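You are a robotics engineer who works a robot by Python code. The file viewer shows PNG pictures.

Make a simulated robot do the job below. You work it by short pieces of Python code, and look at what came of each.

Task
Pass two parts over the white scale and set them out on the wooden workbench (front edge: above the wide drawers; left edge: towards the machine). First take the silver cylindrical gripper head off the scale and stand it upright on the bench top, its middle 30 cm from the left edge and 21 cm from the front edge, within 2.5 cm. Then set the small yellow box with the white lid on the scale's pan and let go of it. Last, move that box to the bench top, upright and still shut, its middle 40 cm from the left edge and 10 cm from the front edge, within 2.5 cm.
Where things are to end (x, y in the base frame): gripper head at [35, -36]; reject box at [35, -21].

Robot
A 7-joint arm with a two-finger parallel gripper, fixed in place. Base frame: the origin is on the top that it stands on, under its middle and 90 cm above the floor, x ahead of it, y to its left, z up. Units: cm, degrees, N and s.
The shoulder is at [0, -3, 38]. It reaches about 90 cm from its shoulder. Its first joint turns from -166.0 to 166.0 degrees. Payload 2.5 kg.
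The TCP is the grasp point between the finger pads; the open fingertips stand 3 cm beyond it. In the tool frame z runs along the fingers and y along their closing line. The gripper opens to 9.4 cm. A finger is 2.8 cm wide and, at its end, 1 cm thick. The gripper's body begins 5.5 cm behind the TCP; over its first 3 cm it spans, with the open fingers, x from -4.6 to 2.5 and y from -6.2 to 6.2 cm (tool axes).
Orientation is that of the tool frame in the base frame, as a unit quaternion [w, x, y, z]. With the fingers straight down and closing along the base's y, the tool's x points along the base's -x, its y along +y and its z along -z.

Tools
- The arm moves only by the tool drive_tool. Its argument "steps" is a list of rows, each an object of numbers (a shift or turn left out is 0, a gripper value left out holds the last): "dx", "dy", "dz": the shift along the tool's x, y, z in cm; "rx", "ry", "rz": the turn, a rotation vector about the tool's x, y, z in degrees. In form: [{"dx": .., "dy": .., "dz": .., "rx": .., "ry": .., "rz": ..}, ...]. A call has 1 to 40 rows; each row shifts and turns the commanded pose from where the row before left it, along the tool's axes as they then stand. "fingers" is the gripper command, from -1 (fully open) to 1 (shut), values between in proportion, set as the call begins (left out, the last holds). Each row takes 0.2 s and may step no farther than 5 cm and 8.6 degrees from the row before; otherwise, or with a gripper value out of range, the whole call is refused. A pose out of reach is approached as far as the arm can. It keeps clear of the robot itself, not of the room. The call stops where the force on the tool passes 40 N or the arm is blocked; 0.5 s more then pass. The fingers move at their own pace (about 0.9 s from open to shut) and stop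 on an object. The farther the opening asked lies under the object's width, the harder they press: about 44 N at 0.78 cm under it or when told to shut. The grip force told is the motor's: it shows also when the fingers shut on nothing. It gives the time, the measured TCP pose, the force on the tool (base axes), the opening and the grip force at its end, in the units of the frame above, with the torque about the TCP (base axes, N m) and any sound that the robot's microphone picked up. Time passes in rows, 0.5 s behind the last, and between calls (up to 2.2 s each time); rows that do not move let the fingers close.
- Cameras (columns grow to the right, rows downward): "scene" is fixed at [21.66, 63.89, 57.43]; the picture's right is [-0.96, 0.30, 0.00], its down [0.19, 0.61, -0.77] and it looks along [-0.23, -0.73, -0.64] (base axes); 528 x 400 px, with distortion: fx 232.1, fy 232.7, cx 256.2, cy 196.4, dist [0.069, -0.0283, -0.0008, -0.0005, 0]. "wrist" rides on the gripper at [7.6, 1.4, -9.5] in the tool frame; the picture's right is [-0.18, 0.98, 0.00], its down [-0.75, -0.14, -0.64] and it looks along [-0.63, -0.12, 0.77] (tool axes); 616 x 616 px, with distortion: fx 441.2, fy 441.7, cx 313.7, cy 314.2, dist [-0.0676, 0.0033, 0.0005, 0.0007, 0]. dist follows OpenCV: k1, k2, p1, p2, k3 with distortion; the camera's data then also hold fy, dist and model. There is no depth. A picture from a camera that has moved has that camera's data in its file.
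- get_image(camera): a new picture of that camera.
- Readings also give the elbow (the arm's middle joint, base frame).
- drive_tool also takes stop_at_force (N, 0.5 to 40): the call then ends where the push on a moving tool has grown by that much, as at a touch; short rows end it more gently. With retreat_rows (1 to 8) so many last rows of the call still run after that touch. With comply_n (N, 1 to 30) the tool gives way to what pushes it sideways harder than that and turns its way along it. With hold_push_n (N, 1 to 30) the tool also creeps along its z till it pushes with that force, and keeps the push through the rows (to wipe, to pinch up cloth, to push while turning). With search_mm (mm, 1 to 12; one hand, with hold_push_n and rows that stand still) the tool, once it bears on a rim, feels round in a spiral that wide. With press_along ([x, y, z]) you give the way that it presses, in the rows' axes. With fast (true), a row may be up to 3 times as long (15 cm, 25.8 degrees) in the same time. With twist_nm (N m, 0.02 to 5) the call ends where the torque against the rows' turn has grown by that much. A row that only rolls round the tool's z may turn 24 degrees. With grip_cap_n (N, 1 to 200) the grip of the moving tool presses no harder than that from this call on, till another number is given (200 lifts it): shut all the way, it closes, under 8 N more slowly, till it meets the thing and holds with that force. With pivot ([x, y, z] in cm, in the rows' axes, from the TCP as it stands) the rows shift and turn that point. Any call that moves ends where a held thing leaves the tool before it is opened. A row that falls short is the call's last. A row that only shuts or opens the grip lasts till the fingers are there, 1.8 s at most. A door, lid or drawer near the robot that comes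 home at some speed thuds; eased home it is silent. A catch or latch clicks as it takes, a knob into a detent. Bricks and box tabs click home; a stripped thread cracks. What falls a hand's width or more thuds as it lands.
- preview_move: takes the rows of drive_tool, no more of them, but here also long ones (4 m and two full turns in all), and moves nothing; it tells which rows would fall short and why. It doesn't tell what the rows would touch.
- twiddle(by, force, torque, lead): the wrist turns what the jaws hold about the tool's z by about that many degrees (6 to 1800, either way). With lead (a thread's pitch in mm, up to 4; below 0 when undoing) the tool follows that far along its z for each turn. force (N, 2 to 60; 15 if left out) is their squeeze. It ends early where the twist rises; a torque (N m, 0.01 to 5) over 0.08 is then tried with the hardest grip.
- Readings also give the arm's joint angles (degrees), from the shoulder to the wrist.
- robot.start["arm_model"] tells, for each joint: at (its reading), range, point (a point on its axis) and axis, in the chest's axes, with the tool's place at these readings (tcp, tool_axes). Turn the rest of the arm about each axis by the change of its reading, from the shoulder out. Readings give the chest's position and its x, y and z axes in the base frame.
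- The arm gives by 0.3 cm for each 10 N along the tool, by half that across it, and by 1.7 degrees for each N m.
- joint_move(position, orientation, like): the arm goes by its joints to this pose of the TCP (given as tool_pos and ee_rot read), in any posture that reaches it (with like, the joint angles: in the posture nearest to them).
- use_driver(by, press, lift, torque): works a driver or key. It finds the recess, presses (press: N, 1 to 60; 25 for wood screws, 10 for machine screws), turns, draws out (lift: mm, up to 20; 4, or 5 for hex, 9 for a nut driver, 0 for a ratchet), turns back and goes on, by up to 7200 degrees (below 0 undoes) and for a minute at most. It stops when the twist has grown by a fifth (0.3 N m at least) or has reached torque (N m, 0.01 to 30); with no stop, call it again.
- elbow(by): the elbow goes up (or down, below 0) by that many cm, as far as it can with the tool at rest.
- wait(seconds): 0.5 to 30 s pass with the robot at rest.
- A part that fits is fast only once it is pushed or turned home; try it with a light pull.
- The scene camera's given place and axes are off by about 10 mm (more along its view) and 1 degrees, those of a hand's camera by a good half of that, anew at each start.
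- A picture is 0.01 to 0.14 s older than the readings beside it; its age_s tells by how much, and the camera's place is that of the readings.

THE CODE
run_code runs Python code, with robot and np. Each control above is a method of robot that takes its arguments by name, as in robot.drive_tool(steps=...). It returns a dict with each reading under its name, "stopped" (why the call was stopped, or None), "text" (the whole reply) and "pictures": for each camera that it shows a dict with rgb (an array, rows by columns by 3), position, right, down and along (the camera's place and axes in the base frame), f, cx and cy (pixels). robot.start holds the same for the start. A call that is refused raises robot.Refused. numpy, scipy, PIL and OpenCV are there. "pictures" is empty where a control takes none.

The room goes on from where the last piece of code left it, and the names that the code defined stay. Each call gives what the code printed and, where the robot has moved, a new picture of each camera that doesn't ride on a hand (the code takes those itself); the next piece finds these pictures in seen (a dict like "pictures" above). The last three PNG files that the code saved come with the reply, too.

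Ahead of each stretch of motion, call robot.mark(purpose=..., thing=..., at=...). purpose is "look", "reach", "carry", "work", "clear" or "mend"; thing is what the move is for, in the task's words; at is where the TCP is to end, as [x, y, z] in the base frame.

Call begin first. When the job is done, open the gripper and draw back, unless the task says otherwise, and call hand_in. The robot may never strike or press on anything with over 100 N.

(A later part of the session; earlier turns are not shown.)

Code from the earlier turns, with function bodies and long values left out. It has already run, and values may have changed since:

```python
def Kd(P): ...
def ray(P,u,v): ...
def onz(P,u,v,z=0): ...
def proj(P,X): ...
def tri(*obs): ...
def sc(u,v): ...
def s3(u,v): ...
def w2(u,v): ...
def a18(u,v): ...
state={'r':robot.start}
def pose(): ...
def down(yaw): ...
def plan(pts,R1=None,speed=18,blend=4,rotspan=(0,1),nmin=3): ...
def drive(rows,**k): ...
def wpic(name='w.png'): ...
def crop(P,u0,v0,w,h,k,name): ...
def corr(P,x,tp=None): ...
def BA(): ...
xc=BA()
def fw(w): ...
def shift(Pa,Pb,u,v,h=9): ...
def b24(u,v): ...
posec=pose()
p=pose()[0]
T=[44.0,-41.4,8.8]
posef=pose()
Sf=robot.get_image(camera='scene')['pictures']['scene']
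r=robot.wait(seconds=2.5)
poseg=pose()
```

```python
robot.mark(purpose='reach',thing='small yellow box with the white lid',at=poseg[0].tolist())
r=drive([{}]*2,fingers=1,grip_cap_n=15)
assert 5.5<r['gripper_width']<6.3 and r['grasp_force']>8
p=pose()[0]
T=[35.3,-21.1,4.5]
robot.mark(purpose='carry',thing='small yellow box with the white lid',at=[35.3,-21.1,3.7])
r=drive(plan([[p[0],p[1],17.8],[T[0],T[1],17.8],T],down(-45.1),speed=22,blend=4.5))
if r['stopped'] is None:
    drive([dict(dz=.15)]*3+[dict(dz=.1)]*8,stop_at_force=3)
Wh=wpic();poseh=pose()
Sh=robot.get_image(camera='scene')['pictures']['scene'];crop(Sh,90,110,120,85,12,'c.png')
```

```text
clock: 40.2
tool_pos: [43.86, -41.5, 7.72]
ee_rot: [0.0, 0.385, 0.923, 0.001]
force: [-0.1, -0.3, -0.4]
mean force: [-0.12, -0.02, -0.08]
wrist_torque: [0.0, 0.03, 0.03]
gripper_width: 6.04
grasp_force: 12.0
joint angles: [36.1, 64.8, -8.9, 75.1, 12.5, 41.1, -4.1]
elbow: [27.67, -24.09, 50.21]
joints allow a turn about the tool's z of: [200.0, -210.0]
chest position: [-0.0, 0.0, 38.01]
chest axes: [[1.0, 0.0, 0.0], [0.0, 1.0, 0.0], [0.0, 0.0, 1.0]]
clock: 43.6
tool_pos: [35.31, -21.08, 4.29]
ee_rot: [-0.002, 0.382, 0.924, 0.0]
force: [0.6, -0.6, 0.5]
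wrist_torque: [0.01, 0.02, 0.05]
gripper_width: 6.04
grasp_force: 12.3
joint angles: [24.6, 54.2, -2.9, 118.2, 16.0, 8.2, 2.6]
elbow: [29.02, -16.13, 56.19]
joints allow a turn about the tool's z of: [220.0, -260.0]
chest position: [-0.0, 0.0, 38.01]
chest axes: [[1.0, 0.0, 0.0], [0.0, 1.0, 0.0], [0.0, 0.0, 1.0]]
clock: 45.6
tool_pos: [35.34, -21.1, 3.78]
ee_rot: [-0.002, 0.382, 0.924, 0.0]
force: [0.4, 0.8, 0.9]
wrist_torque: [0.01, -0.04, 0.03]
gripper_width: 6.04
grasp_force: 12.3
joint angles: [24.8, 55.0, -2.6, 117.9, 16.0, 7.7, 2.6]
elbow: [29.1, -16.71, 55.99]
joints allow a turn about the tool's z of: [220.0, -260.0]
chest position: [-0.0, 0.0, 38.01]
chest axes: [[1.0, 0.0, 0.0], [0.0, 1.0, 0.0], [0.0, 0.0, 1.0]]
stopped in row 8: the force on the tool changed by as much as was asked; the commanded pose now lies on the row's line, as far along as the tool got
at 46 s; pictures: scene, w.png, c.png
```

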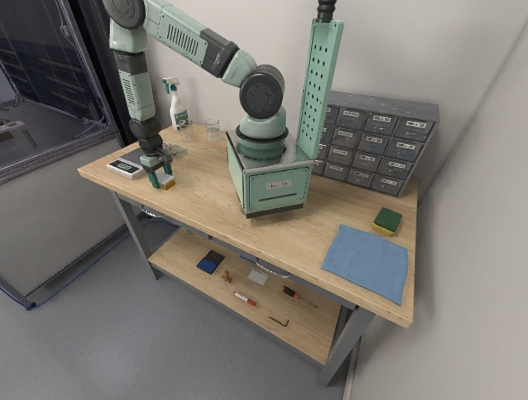

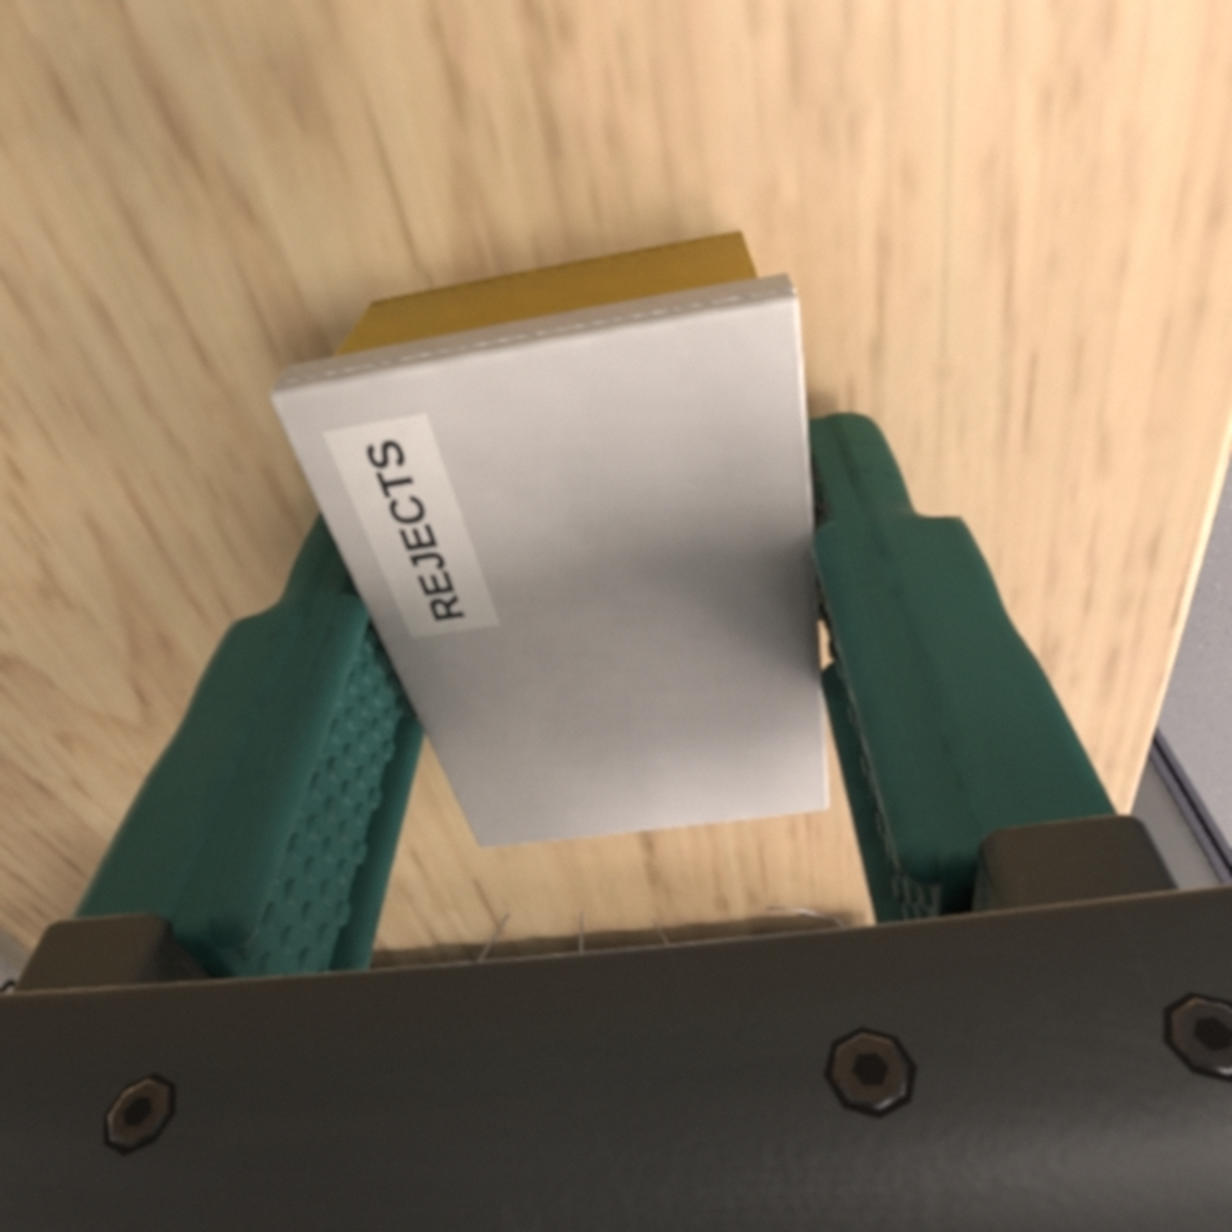

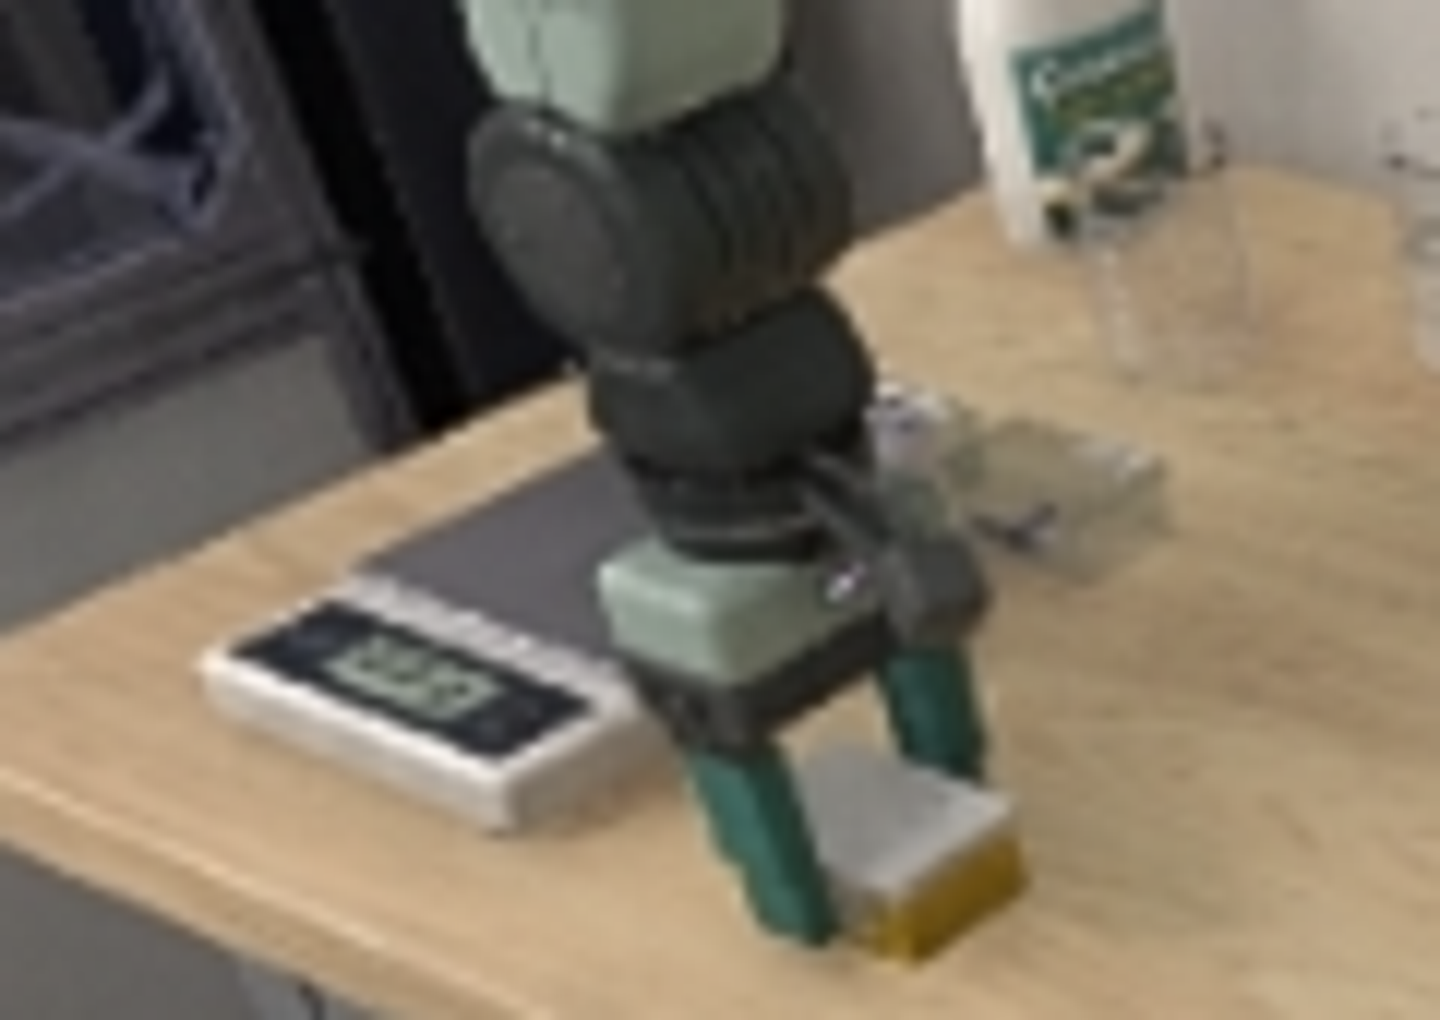

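```python
p=pose()[0]
T=[p[0],p[1],28]
robot.mark(purpose='clear',thing='small yellow box with the white lid',at=T)
drive([{}]*2+plan([T],None,speed=22),fingers=-1)
Wi=wpic();posei=pose()
Si=robot.get_image(camera='scene')['pictures']['scene'];crop(Si,70,90,180,120,8,'c.png')
```

```text
clock: 48.7
tool_pos: [35.43, -20.97, 27.96]
ee_rot: [0.001, 0.382, 0.924, 0.0]
force: [0.6, 0.5, -0.9]
wrist_torque: [0.0, 0.01, -0.01]
gripper_width: 9.4
grasp_force: 0.0
joint angles: [14.5, 20.9, -14.7, 120.1, 8.1, 40.0, 10.3]
elbow: [15.52, -8.07, 70.72]
joints allow a turn about the tool's z of: [210.0, -250.0]
chest position: [-0.0, 0.0, 38.01]
chest axes: [[1.0, 0.0, 0.0], [0.0, 1.0, 0.0], [0.0, 0.0, 1.0]]
at 49 s; pictures: scene, w.png, c.png
```

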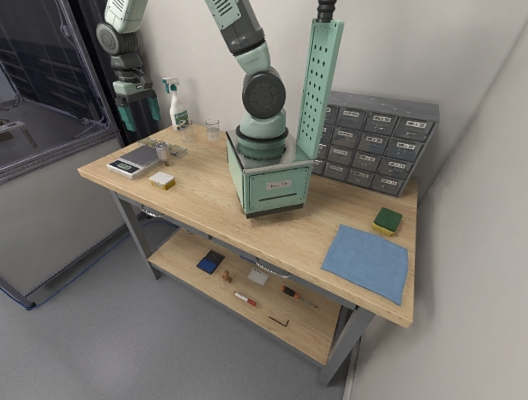

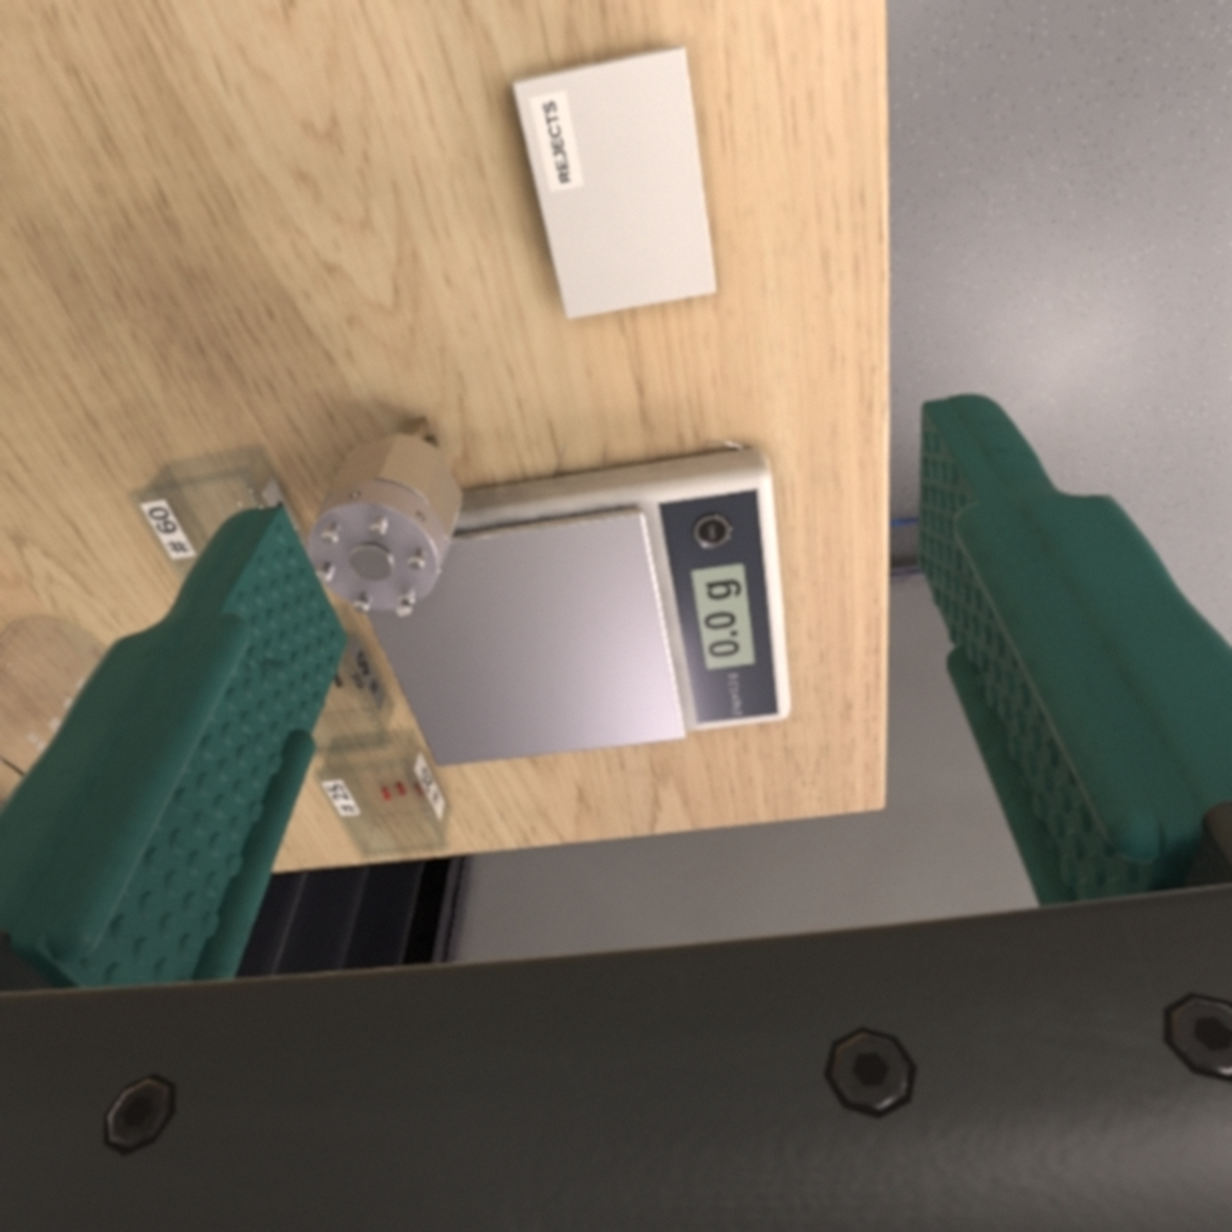

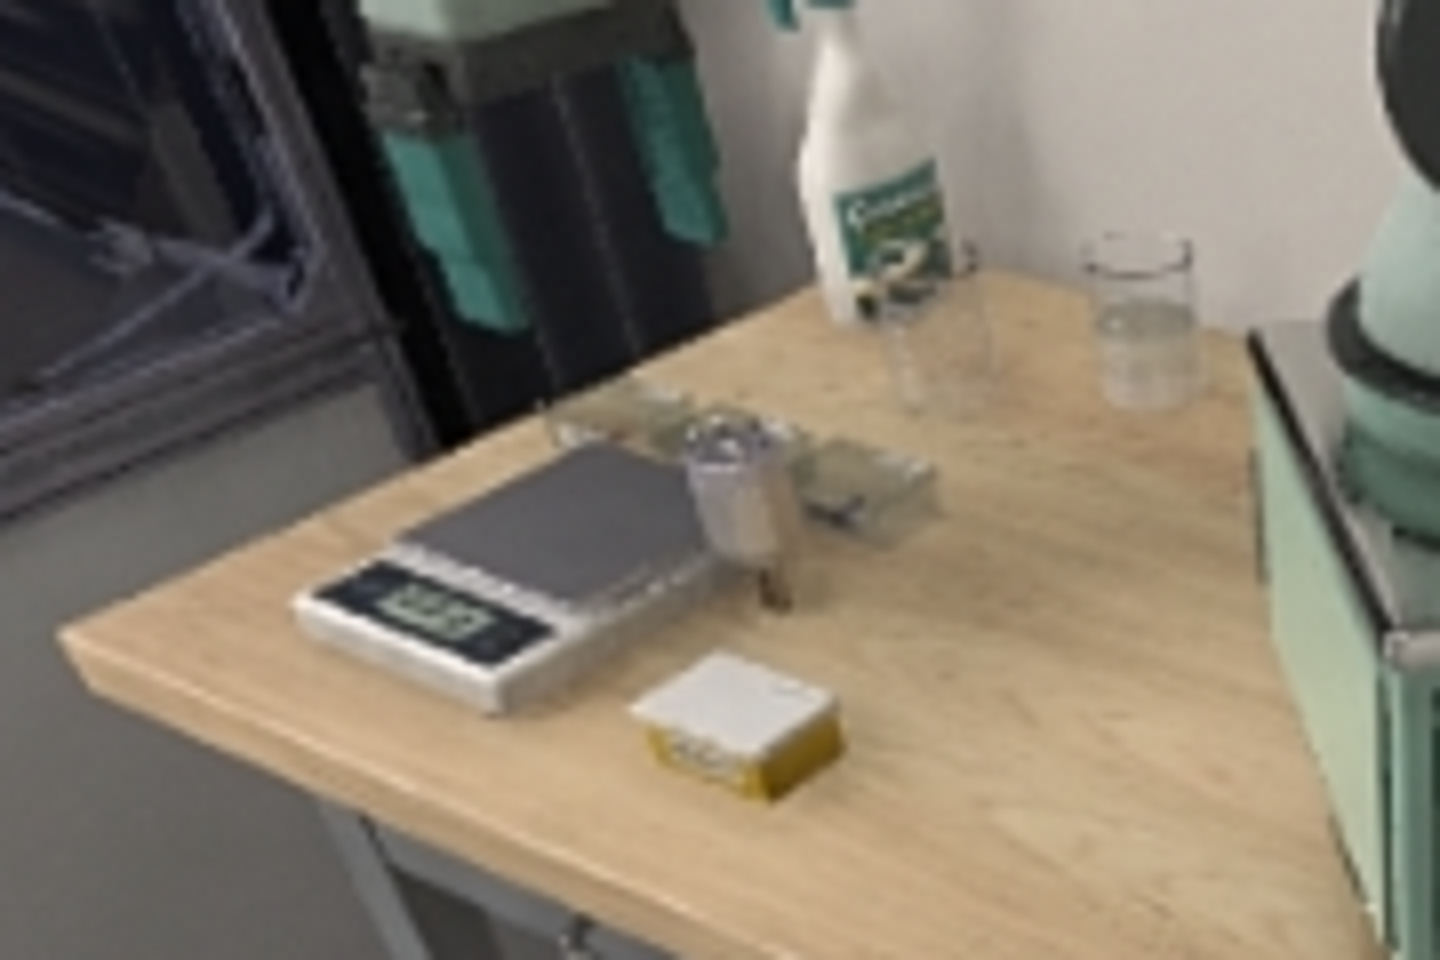

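```python
Ci=corr(Wi,xc,posei)
FL=onz(Ci,*w2(885,807));F=onz(Ci,*w2(886,0));Lf=onz(Ci,*w2(275,874))
def dist(X,a,b): d=(b-a)[:2]/np.linalg.norm((b-a)[:2]);e=(X-a)[:2];return round(abs(float(d[0]*e[1]-d[1]*e[0])),1)
Bx=np.mean([onz(Ci,*w2(*p),3.2) for p in [(513,84),(684,48),(716,291),(568,318)]],0);Hd=onz(Ci,*w2(370,562),10.5)
for n,X in (('head',Hd),('box',Bx)): print(n,X,'from left',dist(X,FL,Lf),'from front',dist(X,FL,F))
```

```text
head [ 34.21 -35.16  10.5 ] from left 31.1 from front 20.9
box [ 35.5 -21.1   3.2] from left 40.0 from front 10.1
at 49 s; pictures: none, as the robot has not moved
```

Request:
hand_in()

```text
Handed in.
```

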